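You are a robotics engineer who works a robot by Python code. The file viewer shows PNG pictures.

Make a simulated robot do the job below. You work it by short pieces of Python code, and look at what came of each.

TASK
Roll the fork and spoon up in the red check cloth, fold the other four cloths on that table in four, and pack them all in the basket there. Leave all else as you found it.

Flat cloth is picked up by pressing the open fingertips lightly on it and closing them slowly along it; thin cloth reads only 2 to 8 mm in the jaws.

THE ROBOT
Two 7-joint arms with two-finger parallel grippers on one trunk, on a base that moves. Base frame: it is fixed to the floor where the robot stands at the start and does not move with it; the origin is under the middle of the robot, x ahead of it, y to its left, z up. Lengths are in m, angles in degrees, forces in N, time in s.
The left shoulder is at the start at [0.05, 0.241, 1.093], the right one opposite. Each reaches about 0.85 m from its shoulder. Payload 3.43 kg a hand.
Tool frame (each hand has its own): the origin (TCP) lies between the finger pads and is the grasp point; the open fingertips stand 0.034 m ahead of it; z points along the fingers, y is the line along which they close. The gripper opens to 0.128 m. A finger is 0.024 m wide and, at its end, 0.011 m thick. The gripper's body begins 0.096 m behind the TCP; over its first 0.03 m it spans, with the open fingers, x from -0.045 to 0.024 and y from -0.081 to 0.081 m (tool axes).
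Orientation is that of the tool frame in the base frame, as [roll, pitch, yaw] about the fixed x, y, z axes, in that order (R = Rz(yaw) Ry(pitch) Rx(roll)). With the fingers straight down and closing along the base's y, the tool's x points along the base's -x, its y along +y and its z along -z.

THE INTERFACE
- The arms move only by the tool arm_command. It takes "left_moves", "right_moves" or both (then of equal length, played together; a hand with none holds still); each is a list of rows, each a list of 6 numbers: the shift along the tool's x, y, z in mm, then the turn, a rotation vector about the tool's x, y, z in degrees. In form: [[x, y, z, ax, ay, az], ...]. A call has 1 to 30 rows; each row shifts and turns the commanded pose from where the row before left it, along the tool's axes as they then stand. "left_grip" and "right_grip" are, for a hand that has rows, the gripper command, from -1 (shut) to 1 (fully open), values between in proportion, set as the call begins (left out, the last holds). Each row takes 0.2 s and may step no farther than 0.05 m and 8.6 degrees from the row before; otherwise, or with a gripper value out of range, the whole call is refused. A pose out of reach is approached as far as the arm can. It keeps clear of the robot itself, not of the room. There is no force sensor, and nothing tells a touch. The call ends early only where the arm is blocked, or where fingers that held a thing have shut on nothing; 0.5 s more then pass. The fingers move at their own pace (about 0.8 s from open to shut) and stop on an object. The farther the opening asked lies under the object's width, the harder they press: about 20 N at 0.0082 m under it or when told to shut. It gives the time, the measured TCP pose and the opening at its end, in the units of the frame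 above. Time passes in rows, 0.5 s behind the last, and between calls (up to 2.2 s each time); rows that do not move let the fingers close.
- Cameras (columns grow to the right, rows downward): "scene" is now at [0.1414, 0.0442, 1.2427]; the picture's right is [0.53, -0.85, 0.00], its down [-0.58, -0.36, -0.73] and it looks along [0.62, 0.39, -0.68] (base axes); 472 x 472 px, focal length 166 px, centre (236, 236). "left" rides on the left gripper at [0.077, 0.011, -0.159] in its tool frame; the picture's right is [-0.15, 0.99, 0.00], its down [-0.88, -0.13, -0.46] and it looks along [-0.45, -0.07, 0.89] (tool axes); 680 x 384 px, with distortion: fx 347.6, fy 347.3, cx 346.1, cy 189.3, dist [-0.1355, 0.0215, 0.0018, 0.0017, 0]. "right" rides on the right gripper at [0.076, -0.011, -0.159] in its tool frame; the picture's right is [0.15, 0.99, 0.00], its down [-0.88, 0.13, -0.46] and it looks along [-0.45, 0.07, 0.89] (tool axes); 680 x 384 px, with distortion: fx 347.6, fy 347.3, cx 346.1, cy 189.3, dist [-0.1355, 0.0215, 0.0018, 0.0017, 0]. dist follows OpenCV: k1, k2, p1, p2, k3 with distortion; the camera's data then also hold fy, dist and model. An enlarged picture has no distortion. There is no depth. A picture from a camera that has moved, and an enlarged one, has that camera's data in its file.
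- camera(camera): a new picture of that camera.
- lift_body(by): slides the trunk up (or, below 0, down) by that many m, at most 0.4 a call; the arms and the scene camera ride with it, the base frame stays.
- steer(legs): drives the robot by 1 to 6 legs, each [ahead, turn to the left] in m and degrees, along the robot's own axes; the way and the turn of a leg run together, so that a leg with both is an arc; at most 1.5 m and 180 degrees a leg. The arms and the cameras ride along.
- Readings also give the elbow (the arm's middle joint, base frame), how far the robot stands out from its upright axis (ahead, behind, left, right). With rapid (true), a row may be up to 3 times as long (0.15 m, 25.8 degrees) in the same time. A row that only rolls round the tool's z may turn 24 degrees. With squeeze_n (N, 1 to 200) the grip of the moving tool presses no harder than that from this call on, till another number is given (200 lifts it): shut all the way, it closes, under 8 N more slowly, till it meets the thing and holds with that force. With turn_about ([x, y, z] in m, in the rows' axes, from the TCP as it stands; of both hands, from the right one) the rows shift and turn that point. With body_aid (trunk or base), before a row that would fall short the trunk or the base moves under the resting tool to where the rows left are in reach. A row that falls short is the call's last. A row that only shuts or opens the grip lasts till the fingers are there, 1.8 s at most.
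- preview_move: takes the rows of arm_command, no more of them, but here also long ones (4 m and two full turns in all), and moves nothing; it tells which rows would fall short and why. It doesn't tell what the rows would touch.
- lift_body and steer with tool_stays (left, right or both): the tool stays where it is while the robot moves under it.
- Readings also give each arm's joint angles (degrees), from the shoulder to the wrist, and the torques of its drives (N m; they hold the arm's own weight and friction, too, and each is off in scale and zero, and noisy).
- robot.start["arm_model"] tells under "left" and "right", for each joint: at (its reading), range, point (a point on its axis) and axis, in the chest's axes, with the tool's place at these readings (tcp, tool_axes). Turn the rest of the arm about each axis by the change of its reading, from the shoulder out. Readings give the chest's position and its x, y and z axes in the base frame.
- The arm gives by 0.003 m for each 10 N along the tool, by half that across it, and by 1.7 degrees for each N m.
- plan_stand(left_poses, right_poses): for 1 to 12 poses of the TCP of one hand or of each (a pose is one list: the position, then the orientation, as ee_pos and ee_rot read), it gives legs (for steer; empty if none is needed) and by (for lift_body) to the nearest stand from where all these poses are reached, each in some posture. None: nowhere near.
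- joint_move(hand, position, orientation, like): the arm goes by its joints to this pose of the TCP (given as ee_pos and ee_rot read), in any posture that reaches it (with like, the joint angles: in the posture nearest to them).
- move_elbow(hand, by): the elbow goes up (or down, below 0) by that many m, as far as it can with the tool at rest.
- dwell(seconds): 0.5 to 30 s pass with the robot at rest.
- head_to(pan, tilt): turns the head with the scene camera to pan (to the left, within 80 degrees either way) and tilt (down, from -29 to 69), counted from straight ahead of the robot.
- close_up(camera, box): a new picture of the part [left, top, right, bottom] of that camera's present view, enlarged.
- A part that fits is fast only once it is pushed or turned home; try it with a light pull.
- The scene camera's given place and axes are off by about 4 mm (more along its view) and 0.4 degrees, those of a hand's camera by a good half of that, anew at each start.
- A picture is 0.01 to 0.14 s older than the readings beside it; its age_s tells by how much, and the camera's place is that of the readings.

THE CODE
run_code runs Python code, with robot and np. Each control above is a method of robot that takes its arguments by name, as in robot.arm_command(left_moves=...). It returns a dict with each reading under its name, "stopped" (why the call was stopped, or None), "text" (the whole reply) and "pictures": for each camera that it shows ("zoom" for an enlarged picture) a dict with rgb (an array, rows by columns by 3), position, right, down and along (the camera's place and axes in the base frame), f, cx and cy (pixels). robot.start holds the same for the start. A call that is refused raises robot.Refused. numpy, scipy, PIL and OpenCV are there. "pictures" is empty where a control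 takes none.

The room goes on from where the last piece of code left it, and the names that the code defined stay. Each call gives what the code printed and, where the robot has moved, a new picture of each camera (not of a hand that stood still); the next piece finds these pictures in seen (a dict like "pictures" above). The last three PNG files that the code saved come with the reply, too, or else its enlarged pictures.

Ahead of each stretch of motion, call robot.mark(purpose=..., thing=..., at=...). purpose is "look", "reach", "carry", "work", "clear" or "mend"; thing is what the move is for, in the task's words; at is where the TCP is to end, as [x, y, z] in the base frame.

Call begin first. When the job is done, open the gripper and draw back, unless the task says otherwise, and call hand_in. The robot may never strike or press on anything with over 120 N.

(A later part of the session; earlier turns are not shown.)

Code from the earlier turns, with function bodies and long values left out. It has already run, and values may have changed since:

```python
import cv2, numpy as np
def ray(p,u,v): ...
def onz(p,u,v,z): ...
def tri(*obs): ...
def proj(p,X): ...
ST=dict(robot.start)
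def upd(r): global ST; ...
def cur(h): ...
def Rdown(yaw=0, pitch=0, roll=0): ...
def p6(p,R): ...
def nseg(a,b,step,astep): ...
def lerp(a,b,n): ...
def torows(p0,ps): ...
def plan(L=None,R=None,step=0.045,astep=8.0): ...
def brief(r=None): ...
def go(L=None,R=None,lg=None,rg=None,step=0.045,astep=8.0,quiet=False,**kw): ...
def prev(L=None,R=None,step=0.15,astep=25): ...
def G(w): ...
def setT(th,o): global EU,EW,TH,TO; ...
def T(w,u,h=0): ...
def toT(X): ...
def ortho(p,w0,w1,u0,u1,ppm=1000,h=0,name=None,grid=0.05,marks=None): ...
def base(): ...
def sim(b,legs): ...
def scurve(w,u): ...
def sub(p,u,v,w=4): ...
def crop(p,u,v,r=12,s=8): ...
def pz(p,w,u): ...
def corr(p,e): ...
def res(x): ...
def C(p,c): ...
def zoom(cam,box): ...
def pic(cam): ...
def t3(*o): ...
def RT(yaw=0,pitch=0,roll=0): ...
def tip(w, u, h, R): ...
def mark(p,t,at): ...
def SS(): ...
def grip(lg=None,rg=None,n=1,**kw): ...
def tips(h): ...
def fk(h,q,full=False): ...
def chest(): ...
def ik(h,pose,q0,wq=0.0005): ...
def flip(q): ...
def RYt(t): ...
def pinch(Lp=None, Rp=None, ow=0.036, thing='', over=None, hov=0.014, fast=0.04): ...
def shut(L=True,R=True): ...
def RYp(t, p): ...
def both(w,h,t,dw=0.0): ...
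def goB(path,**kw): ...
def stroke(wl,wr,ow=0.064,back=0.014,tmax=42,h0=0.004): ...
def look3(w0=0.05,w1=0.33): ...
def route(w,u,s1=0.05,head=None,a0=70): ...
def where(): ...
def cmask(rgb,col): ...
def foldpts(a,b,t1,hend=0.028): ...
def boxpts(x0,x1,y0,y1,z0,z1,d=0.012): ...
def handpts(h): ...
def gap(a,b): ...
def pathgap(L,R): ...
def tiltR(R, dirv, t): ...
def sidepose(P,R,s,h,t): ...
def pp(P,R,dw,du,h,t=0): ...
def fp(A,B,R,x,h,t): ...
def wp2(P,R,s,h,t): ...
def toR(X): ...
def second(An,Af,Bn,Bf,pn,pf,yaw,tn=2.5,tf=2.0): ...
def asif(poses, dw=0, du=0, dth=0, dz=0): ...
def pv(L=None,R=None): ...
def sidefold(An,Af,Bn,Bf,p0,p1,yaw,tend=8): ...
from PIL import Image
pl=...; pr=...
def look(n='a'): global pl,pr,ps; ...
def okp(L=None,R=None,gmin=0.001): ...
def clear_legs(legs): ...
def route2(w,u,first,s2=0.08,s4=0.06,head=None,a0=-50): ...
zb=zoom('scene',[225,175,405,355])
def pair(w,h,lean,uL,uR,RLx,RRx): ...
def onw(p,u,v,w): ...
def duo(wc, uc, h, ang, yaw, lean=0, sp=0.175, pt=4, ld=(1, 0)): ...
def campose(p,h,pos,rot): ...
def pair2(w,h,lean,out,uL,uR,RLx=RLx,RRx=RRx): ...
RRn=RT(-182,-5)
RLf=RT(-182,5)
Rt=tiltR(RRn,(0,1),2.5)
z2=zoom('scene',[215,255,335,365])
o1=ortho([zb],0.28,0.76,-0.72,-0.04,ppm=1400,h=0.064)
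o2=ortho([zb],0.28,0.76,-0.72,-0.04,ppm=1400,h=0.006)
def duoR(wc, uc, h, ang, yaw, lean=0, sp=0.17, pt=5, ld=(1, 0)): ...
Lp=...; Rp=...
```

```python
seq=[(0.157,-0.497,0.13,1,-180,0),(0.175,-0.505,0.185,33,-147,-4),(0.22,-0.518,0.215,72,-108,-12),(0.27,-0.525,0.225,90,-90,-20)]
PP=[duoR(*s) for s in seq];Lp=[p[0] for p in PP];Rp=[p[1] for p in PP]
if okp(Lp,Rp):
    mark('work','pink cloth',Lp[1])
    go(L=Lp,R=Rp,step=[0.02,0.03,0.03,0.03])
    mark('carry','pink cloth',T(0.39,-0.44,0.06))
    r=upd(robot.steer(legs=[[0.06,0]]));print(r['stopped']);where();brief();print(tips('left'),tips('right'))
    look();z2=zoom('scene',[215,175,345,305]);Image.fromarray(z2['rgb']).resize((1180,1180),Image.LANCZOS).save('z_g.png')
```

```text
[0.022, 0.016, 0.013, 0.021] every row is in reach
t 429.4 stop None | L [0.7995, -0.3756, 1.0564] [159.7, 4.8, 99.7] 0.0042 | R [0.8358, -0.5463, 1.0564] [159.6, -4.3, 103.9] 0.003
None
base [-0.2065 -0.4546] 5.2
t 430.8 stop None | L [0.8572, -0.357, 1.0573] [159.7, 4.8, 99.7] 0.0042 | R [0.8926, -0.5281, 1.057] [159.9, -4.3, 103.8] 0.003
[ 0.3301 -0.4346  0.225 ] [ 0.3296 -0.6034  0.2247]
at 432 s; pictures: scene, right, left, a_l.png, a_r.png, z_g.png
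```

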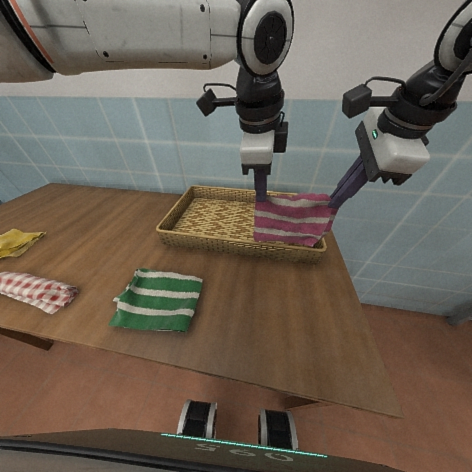

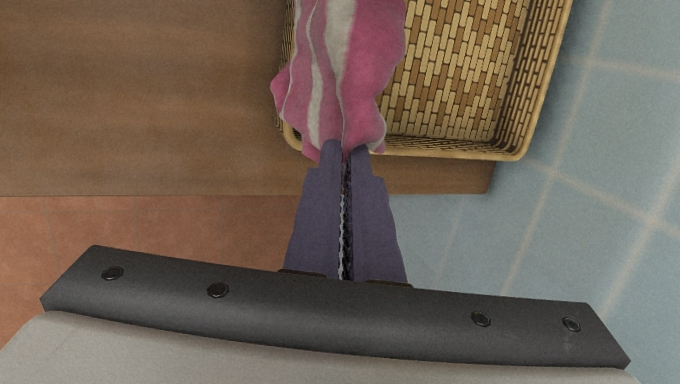

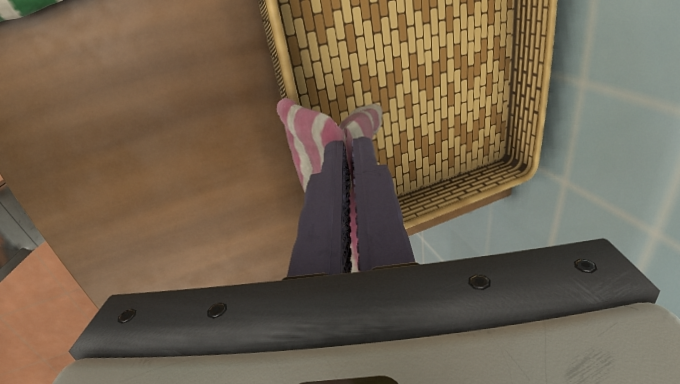

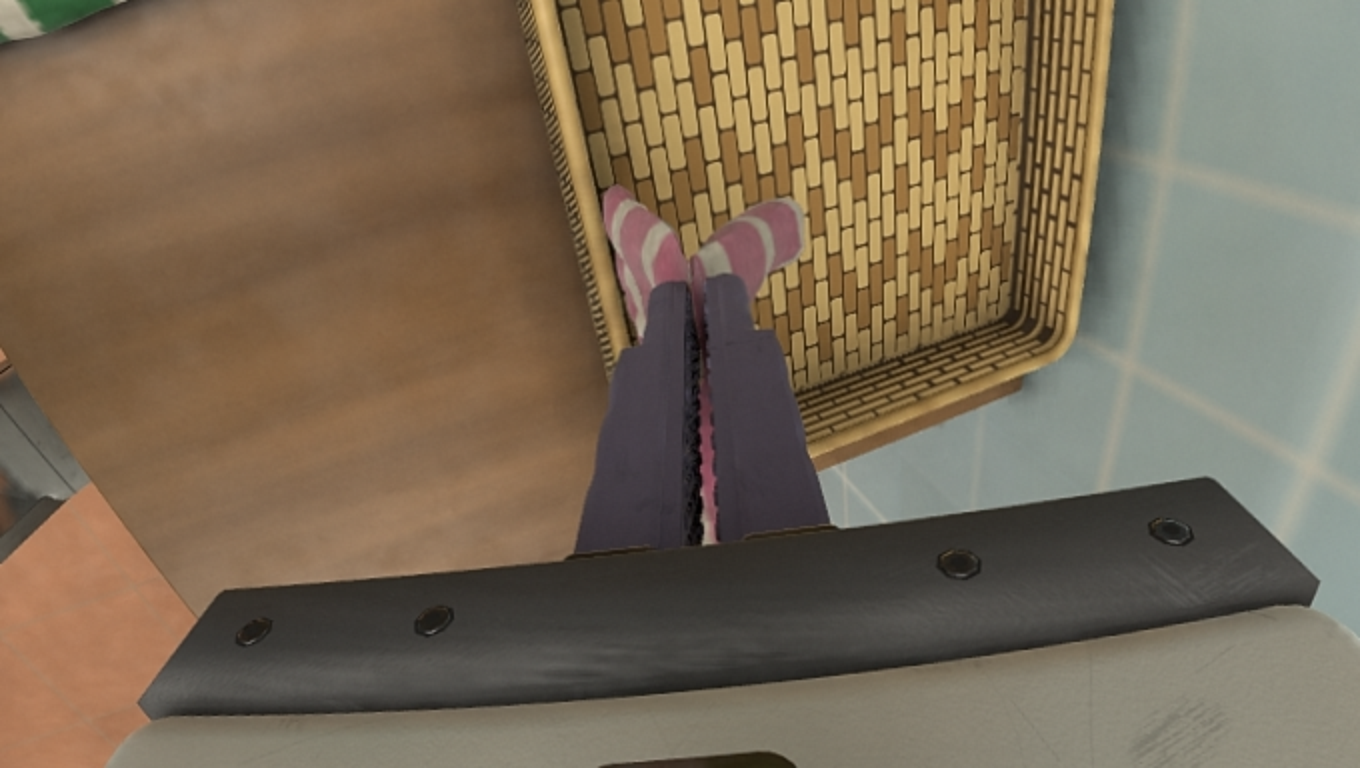

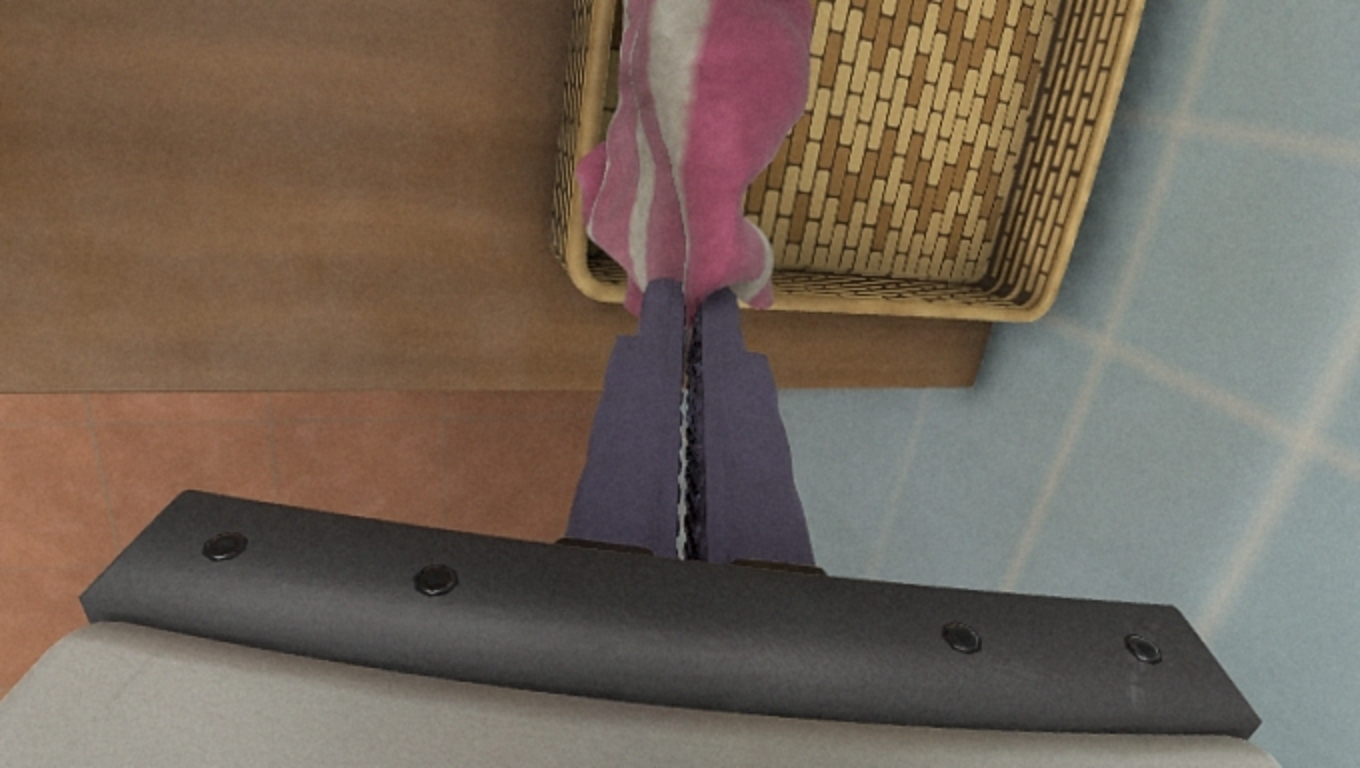

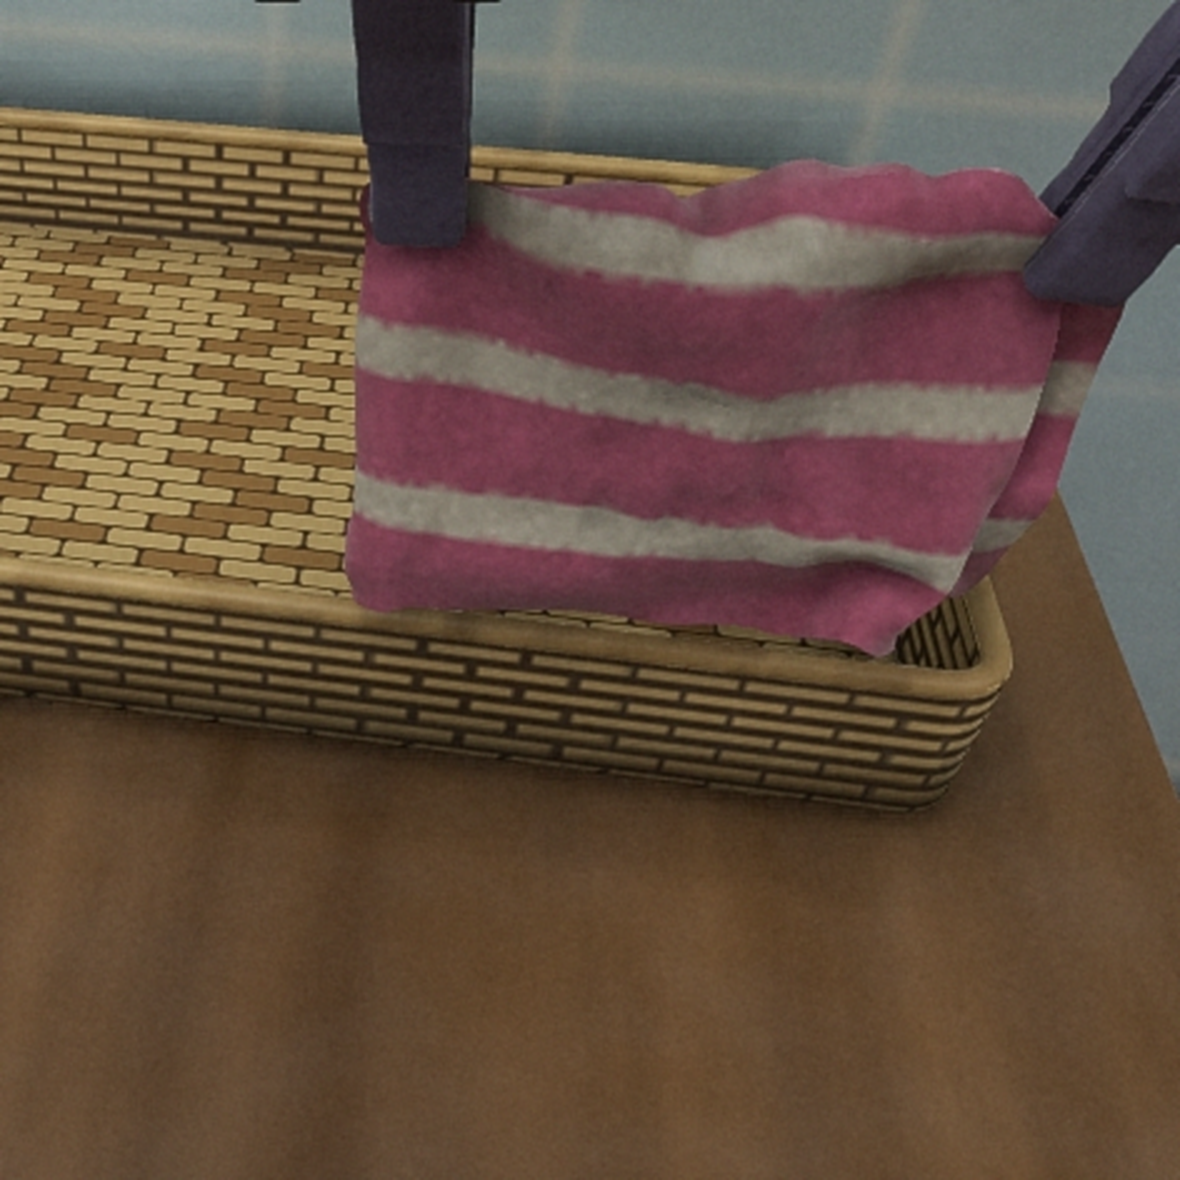

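```python
seq=[(0.29,-0.523,0.20,90,-90,-15),(0.278,-0.523,0.145,90,-90,-12),(0.31,-0.523,0.125,90,-90,-12),(0.37,-0.523,0.108,90,-90,-14),(0.425,-0.523,0.068,90,-90,-16),(0.46,-0.523,0.04,90,-90,-18),(0.485,-0.523,0.027,90,-90,-20)]
PP=[duoR(*s,sp=0.169) for s in seq];Lp=[p[0] for p in PP];Rp=[p[1] for p in PP]
if okp(Lp,Rp):
    mark('carry','pink cloth',Lp[-1])
    go(L=Lp,R=Rp,step=[0.025,0.022,0.02,0.02,0.02,0.018,0.015])
    print(tips('left'),tips('right'))
    look();z2=zoom('scene',[235,175,335,275]);Image.fromarray(z2['rgb']).resize((1180,1180),Image.LANCZOS).save('z_g.png')
```

```text
[0.021, 0.021, 0.021, 0.021, 0.021, 0.021, 0.021] every row is in reach
t 438.5 stop None | L [1.0096, -0.3293, 0.8595] [160.0, 4.7, 100.1] 0.0042 | R [1.0463, -0.5004, 0.8595] [159.8, -4.7, 103.4] 0.003
[ 0.4848 -0.4386  0.0272] [ 0.4858 -0.6077  0.0272]
at 438 s; pictures: scene, right, left, a_l.png, a_r.png, z_g.png
```

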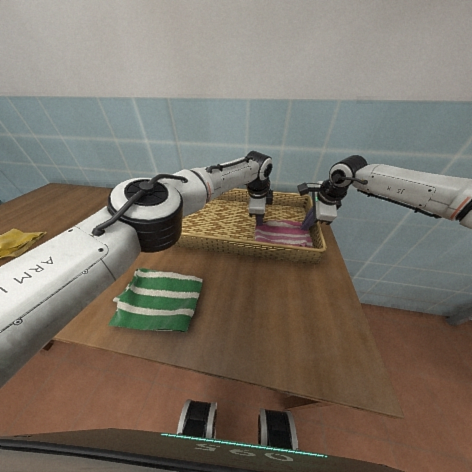

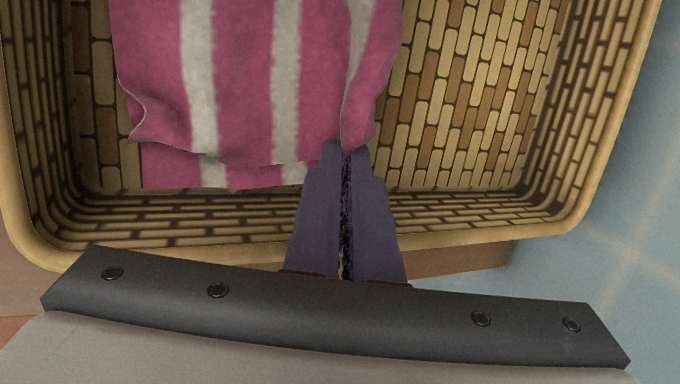

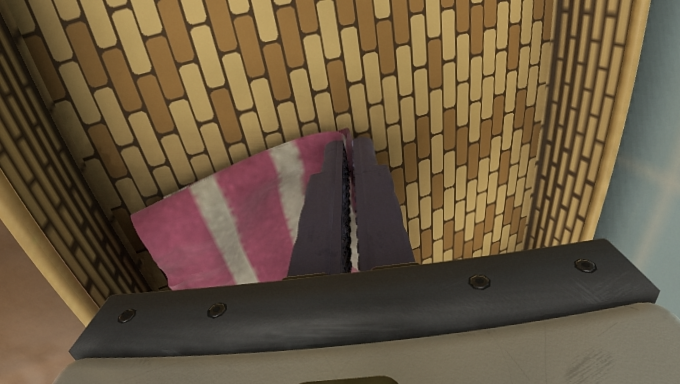

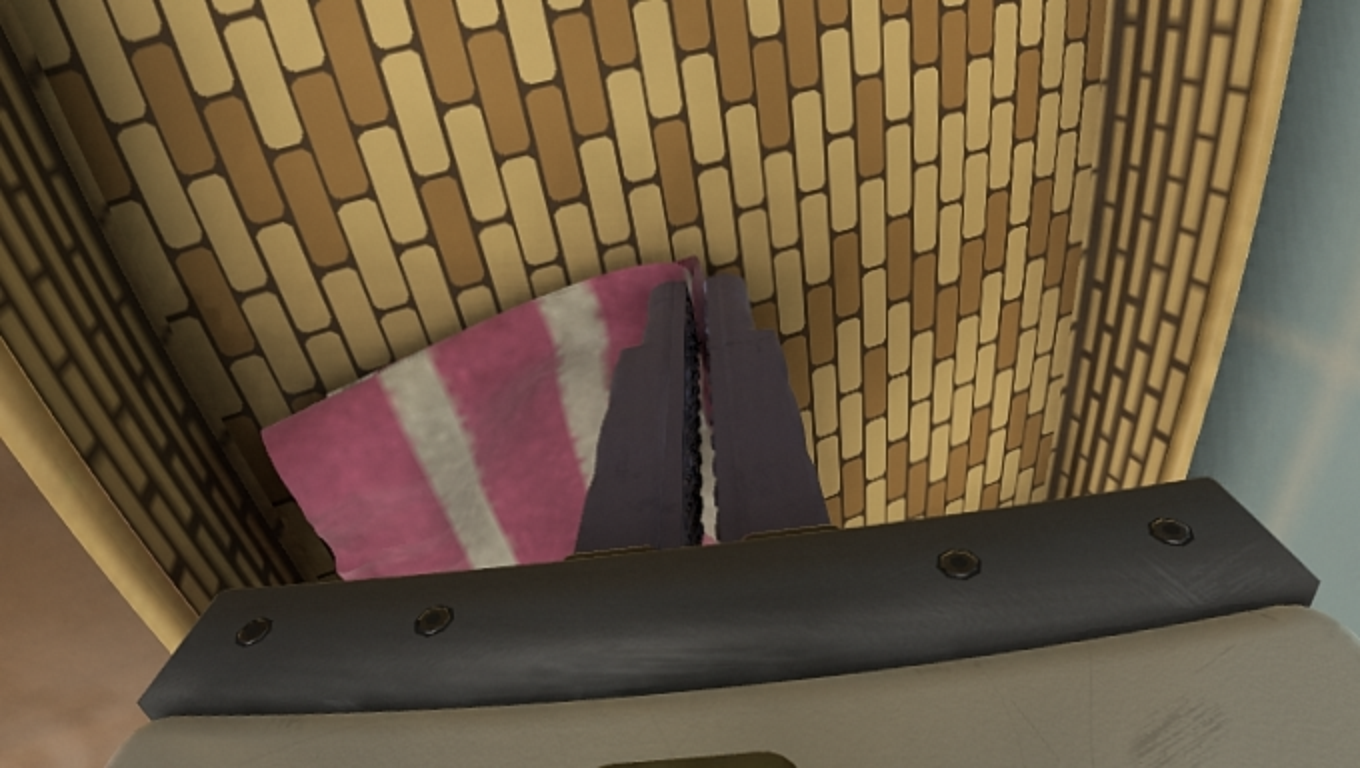

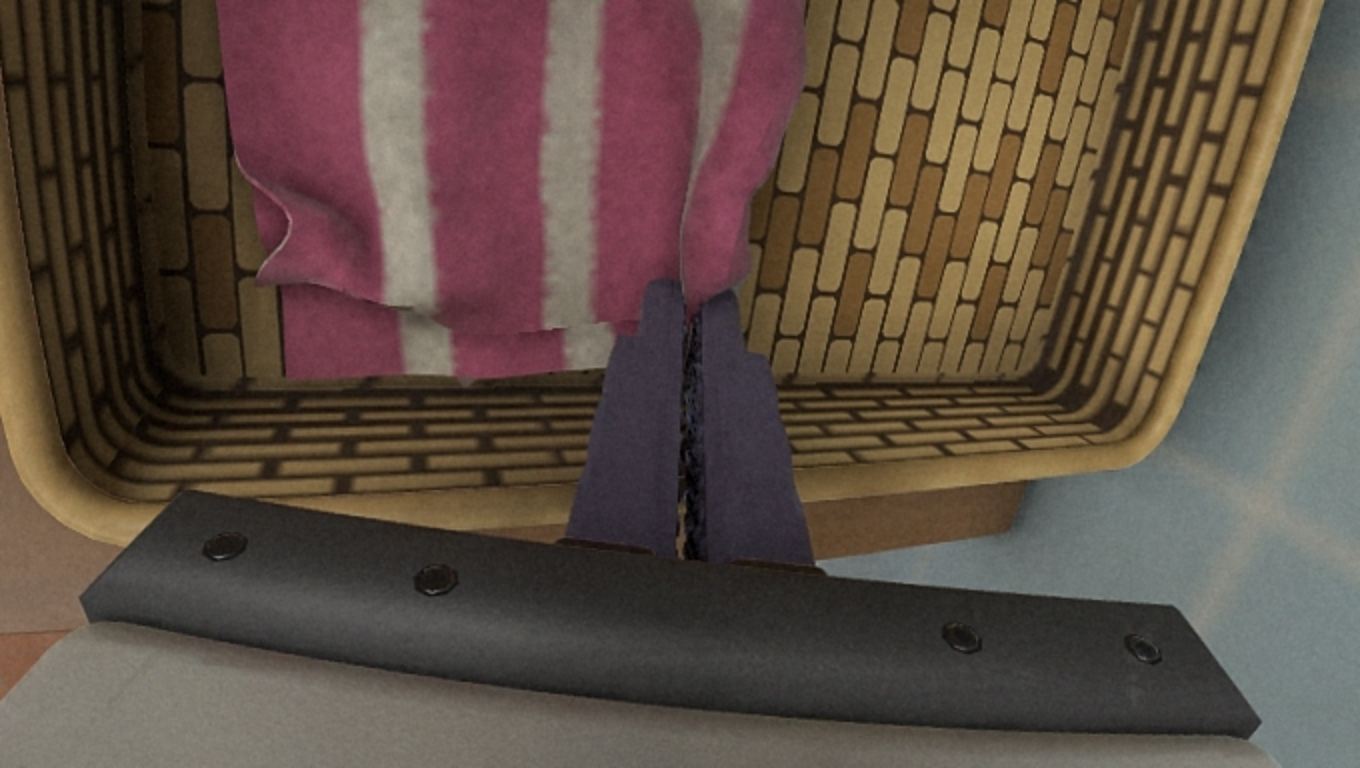

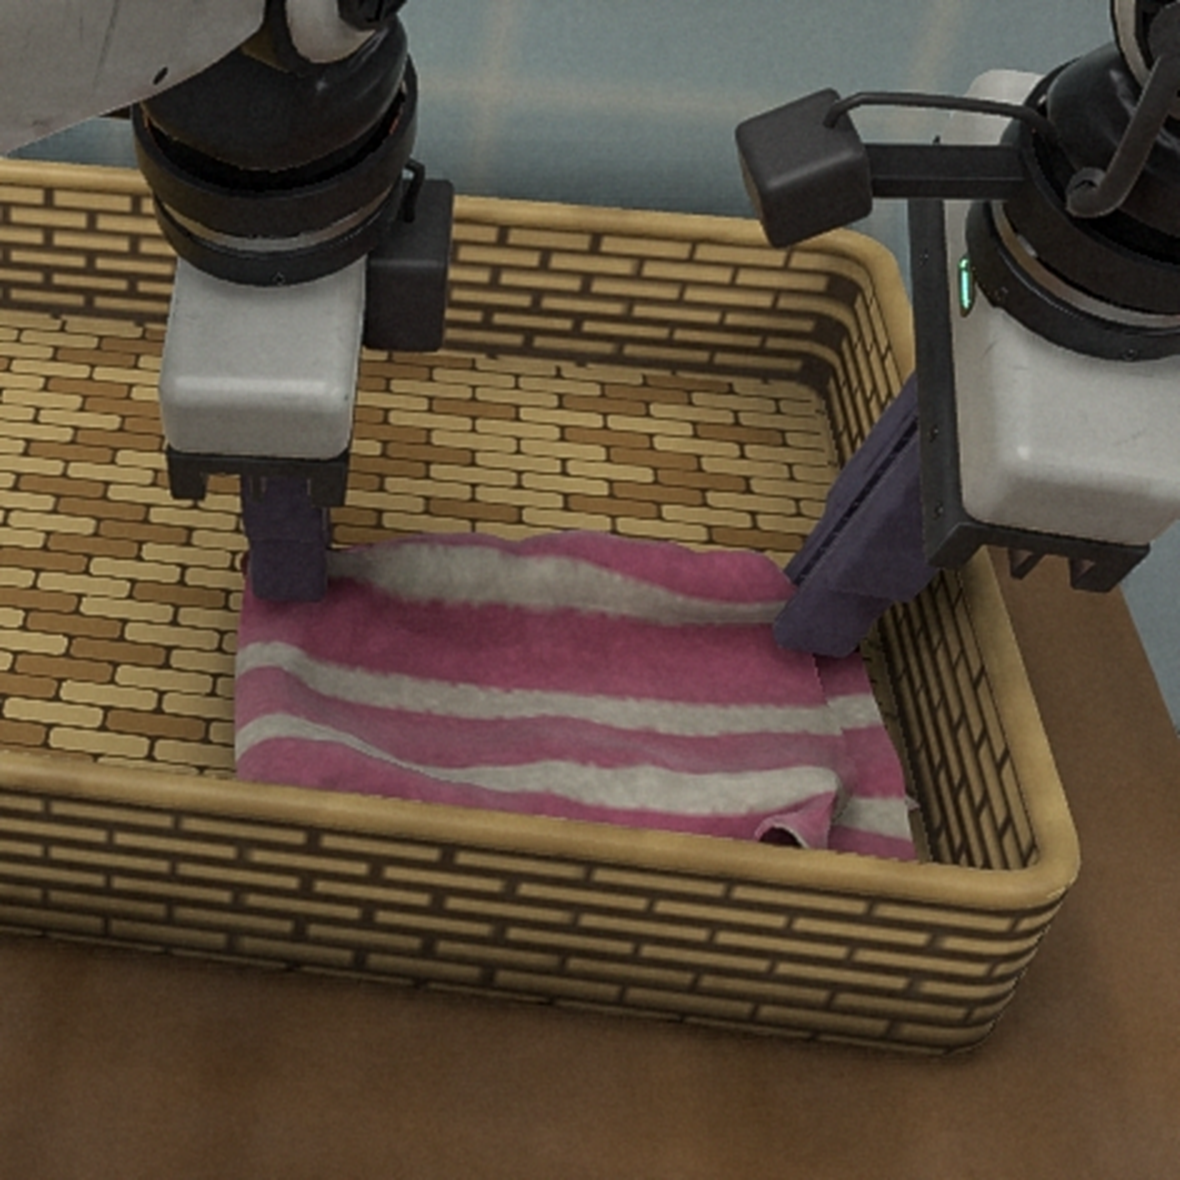

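```python
brief()
print(tips('left'),tips('right'),base())
look()
```

```text
t 438.5 stop None | L [1.0096, -0.3293, 0.8595] [160.0, 4.7, 100.1] 0.0042 | R [1.0463, -0.5004, 0.8595] [159.8, -4.7, 103.4] 0.003
[ 0.4848 -0.4386  0.0272] [ 0.4858 -0.6077  0.0272] [ 0.3471 -0.4901 17.    ]
at 438 s; pictures: a_l.png, a_r.png
```

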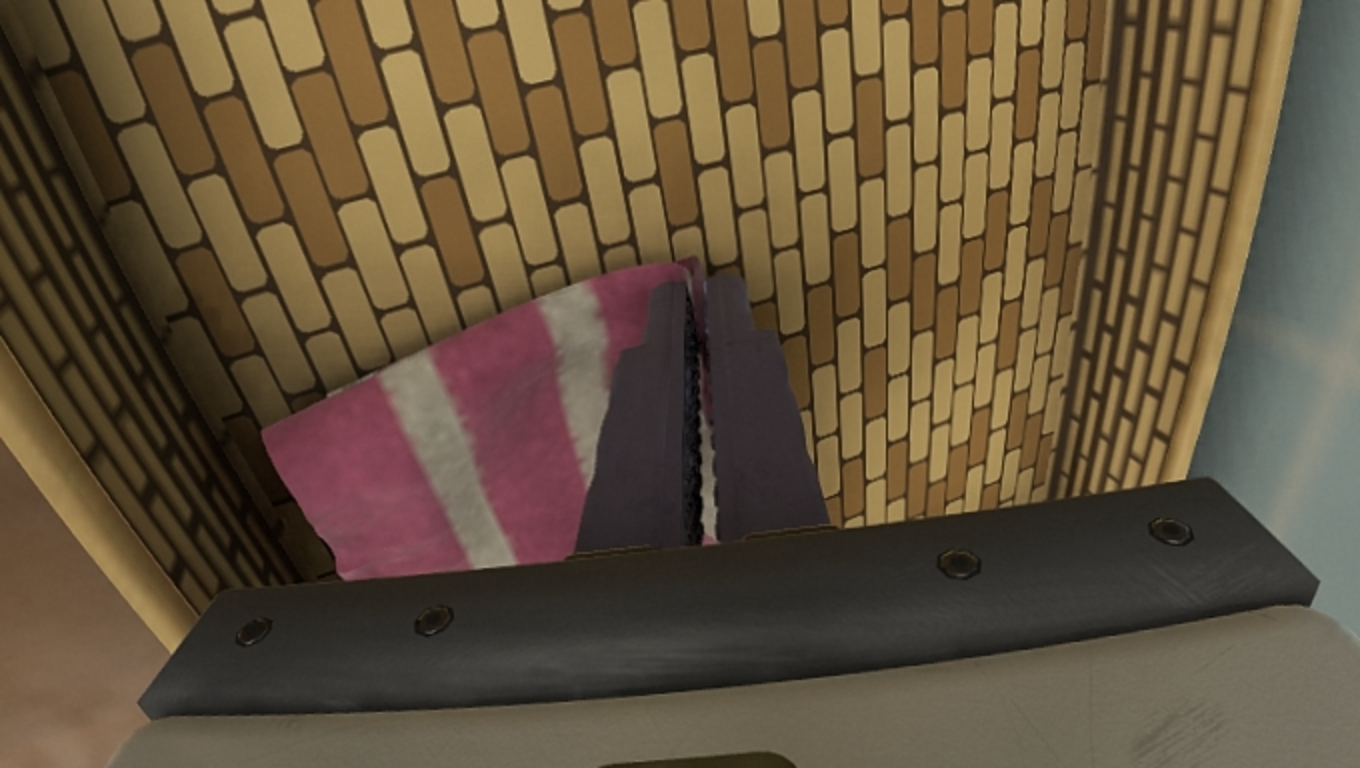

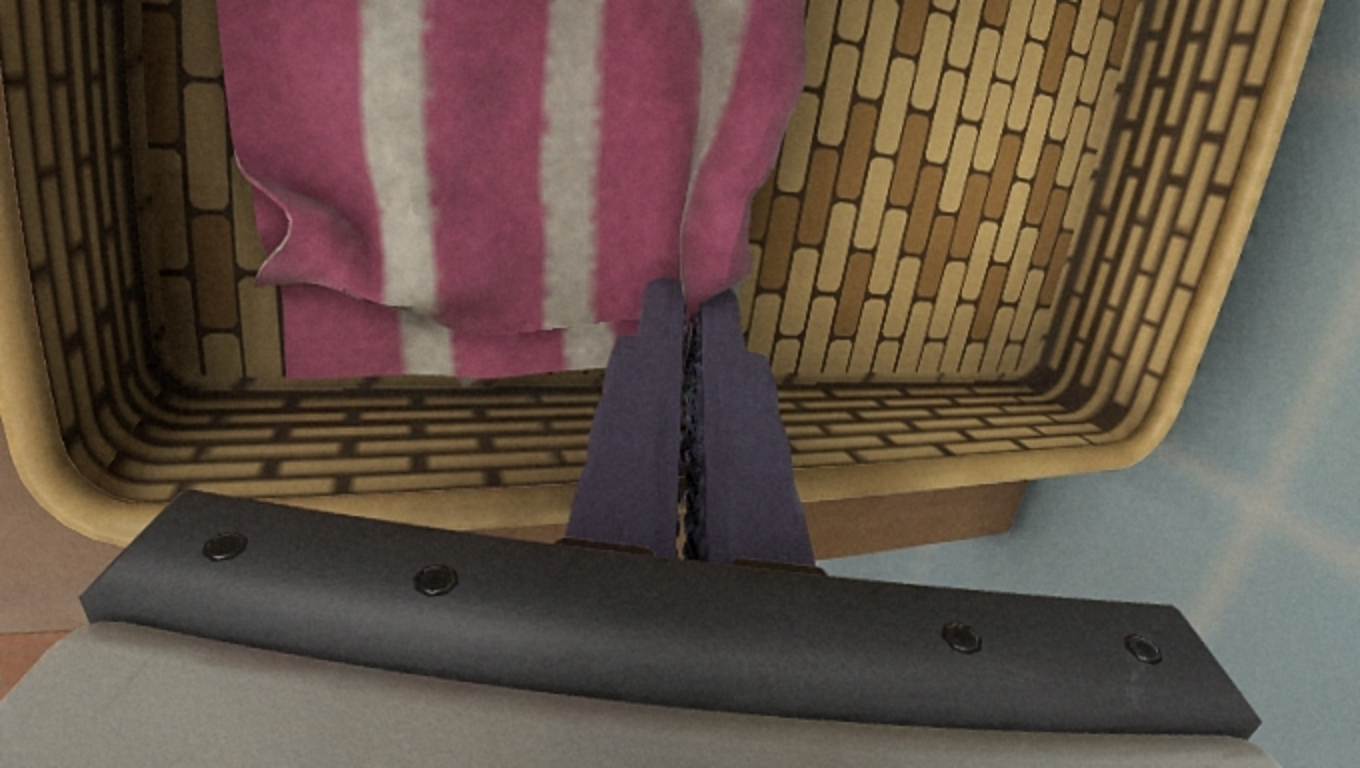

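```python
a=duoR(0.490,-0.523,0.032,90,-90,-20,sp=0.169)
b=duoR(0.492,-0.523,0.06,90,-90,-20,sp=0.169)
c=duoR(0.44,-0.50,0.14,90,-90,-16,sp=0.175)
print(okp([a[0],b[0],c[0]],[a[1],b[1],c[1]]))
mark('clear','pink striped cloth',c[0])
go([a[0]],[a[1]],lg=G(0.04),rg=G(0.04),step=0.002)
go([b[0],c[0]],[b[1],c[1]],step=[0.015,0.04])
look()
```

```text
[0.021, 0.021, 0.022] left hand would fall short: row 2 (row 2: the arm would meet the robot's body; short by 0.029 m and 0.0 degrees; another post
False
t 439.8 stop None | L [1.0132, -0.3283, 0.8623] [160.0, 4.7, 100.1] 0.0401 | R [1.0504, -0.4995, 0.8641] [160.1, -4.7, 103.7] 0.0401
t 440.4 stop None | L [1.0133, -0.3282, 0.8628] [160.0, 4.7, 100.1] 0.0401 | R [1.0513, -0.4995, 0.8736] [160.1, -4.7, 103.7] 0.0401
at 440 s; pictures: scene, right, left, a_l.png, a_r.png
```

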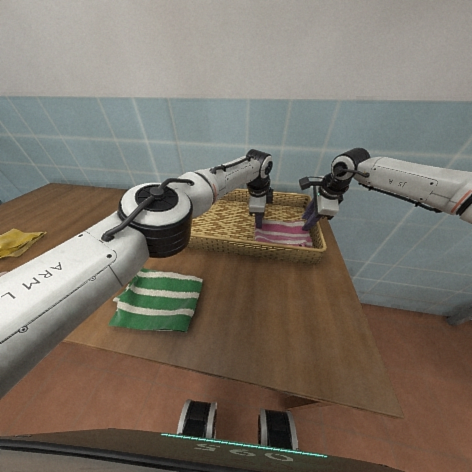

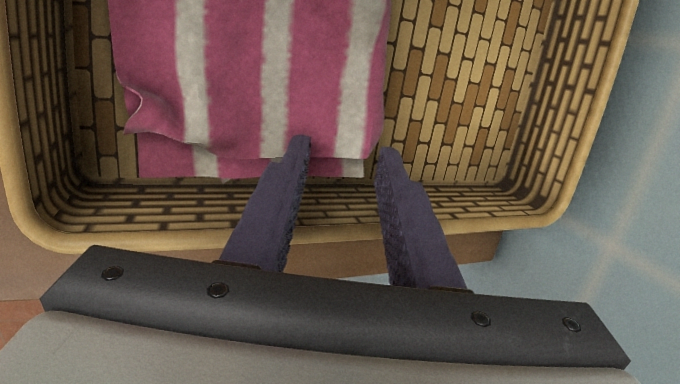

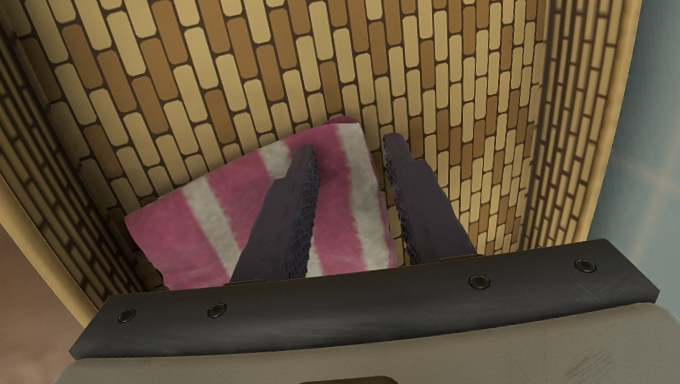

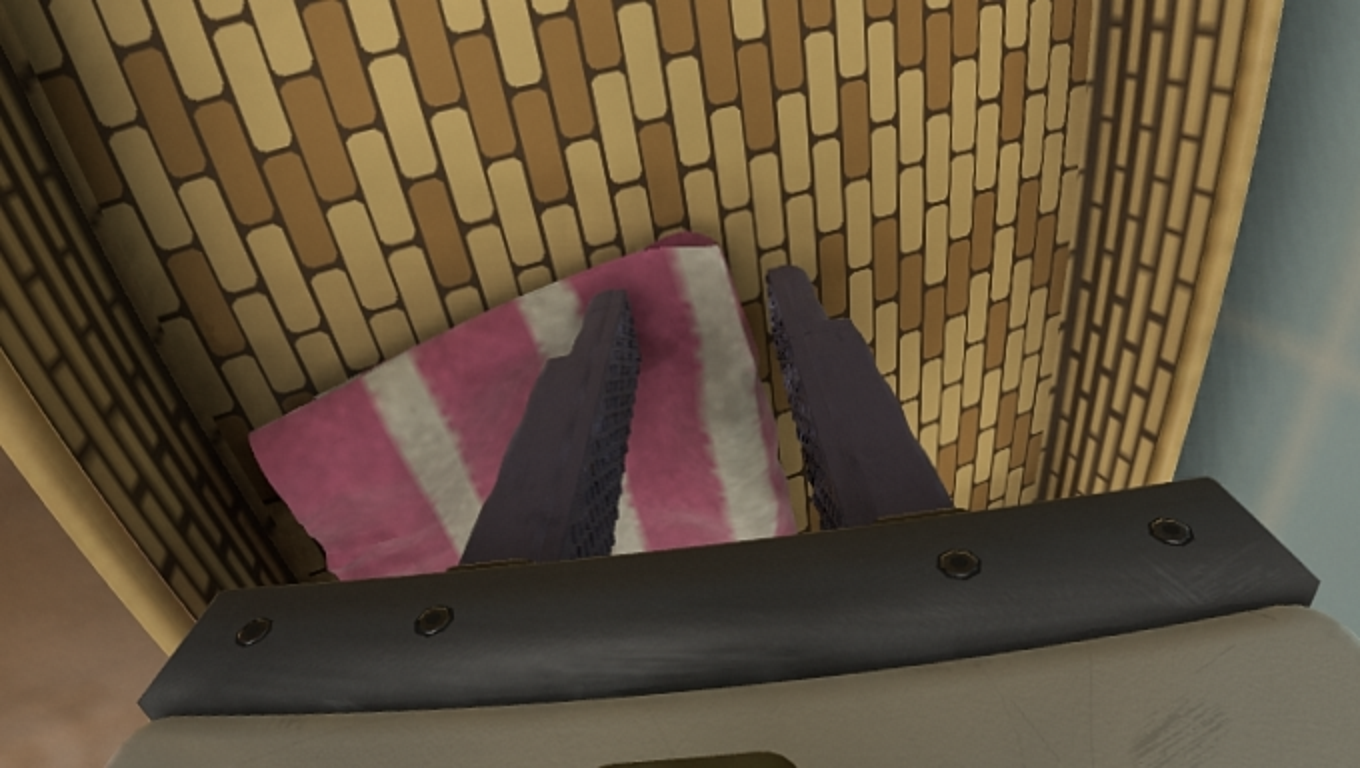

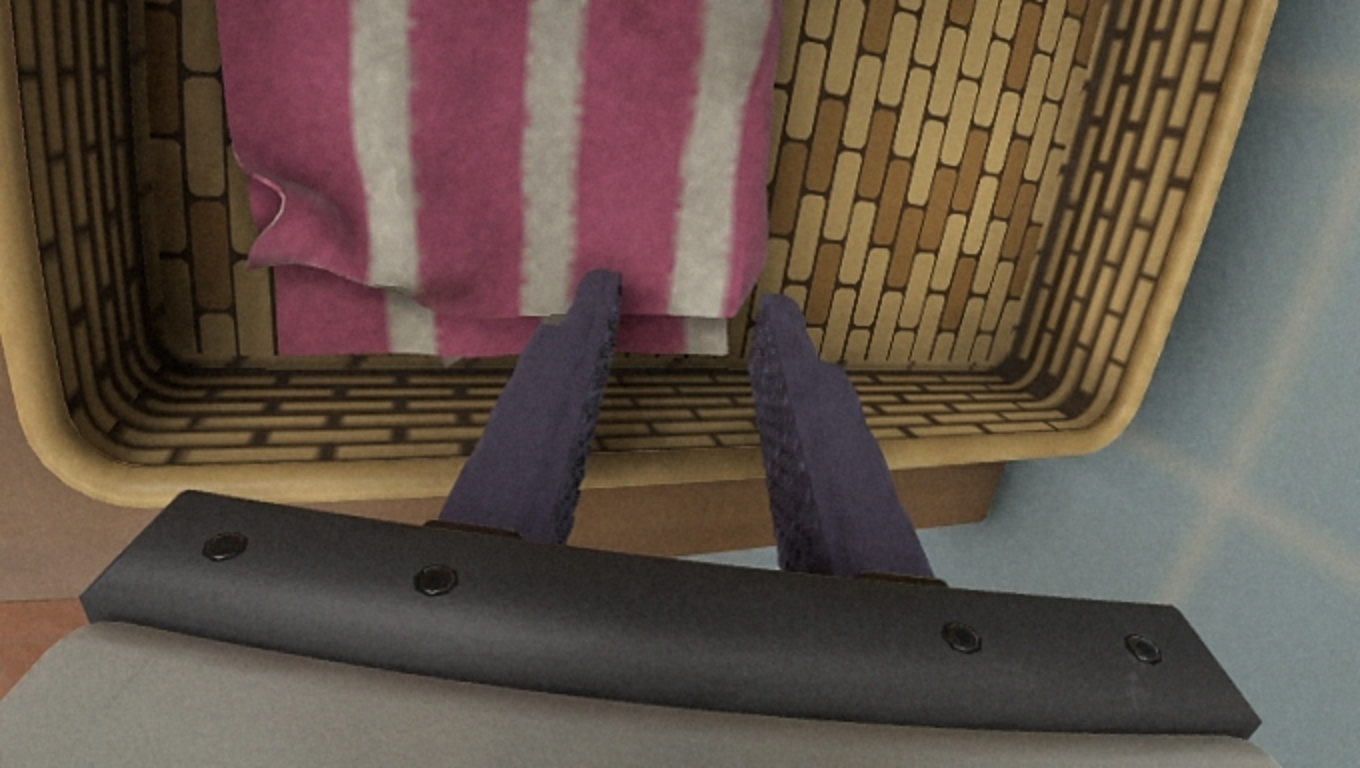

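```python
print(tips('left'),tips('right'))
print(ST['text'] if 'text' in ST else ST.keys())
for (w,u,h,lean) in [(0.47,-0.42,0.06,-20),(0.48,-0.41,0.06,-20),(0.49,-0.44,0.06,-26),(0.46,-0.44,0.06,-20),(0.48,-0.425,0.05,-24)]:
    L=tip(w,u,h,tiltR(RT(-90,5),(1,0),lean))
    print(w,u,h,lean,pv([L],None)[:200])
```

```text
[ 0.4887 -0.4383  0.0305] [ 0.4907 -0.6078  0.0412]
clock: 0.0
left_ee_pos: [0.3886, 0.4776, 0.9449]
left_ee_rot: [180.0, 0.0, -179.9]
left_grip_width: 0.1281
left_joint angles: [-14.8, 107.2, 17.1, 100.2, 106.7, -88.6, 14.8]
left_joint torques: [8.61, 14.66, 6.9, -1.6, -0.09, -0.06, 0.1]
left_elbow: [0.093, 0.535, 1.182]
right_ee_pos: [0.3048, 0.0177, 1.0463]
right_ee_rot: [-179.8, 0.1, -180.0]
right_grip_width: 0.1281
right_joint angles: [114.4, 9.9, -77.7, 103.3, -62.5, 99.6, -81.7]
right_joint torques: [11.12, 0.99, 4.35, -3.43, -0.03, -0.03, 0.0]
right_elbow: [0.3289, -0.275, 1.224]
trunk travel left (down, up): [-0.264, 0.137]
robot x, y, heading: [0.0007, 0.0032, -0.0]
stands out: [0.43, 0.28, 0.6, 0.33]
chest position: [-0.0, -0.0, 1.0927]
chest axes: [[1.0, 0.0, 0.0], [0.0, 1.0, 0.0], [0.0, 0.0, 1.0]]
head pan, tilt: [31.8, 42.8]
0.47 -0.42 0.06 -20 every row is in reach
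0.48 -0.41 0.06 -20 every row is in reach
0.49 -0.44 0.06 -26 every row is in reach
0.46 -0.44 0.06 -20 every row is in reach
0.48 -0.425 0.05 -24 every row is in reach
at 440 s; pictures: scene
```

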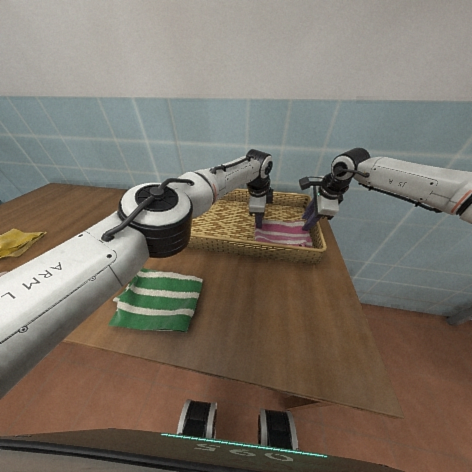

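```python
z=zoom('scene',[90,240,230,350])
ortho([z],0.0,0.33,-0.40,0.0,ppm=2200,h=0.005,name='o.png')
def hp(w,u,h,yaw,pt,lean): return tip(w,u,h,tiltR(RT(yaw,pt),(1,0),lean))
L=[hp(0.483,-0.43,0.052,-90,5,-23),hp(0.43,-0.36,0.115,-90,5,-16),hp(0.31,-0.21,0.125,-90,5,-6),hp(0.205,-0.125,0.075,-90,5,0)]
R=[hp(0.488,-0.603,0.062,-90,-5,-21),hp(0.43,-0.54,0.115,-90,-5,-16),hp(0.31,-0.39,0.125,-90,-5,-6),hp(0.205,-0.285,0.075,-90,-5,0)]
print(okp(L,R))
```

```text
[0.024, 0.027, 0.032, 0.012] every row is in reach
True
at 440 s; pictures: scene, o.png
```

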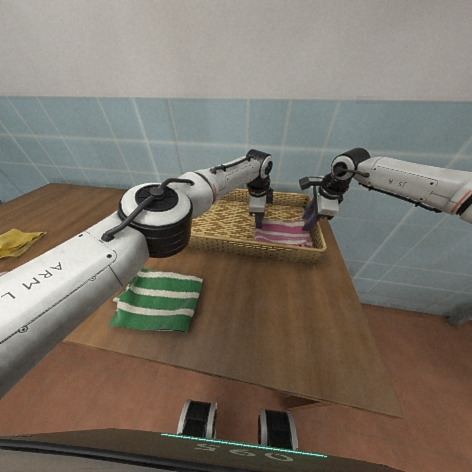

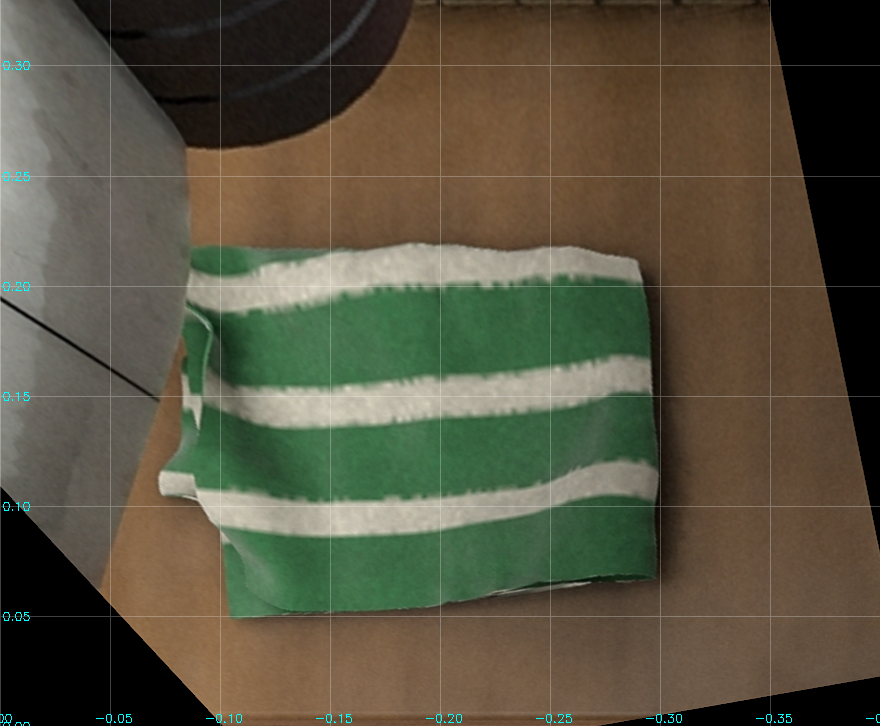

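```python
mark('reach','green striped cloth',L[-1])
go(L,R,step=[0.012,0.04,0.045,0.04])
look()
print(tips('left'),tips('right'))
ortho([pl,pr],0.0,0.33,-0.40,0.0,ppm=2200,h=0.005,name='o.png')
```

```text
t 443.7 stop None | L [0.6824, -0.0781, 0.909] [179.5, 5.0, 101.9] 0.0401 | R [0.7164, -0.2391, 0.9079] [179.8, -4.8, 101.6] 0.0401
[ 0.2049 -0.1256  0.0746] [ 0.205  -0.2844  0.0735]
at 444 s; pictures: scene, right, left, a_l.png, a_r.png, o.png
```

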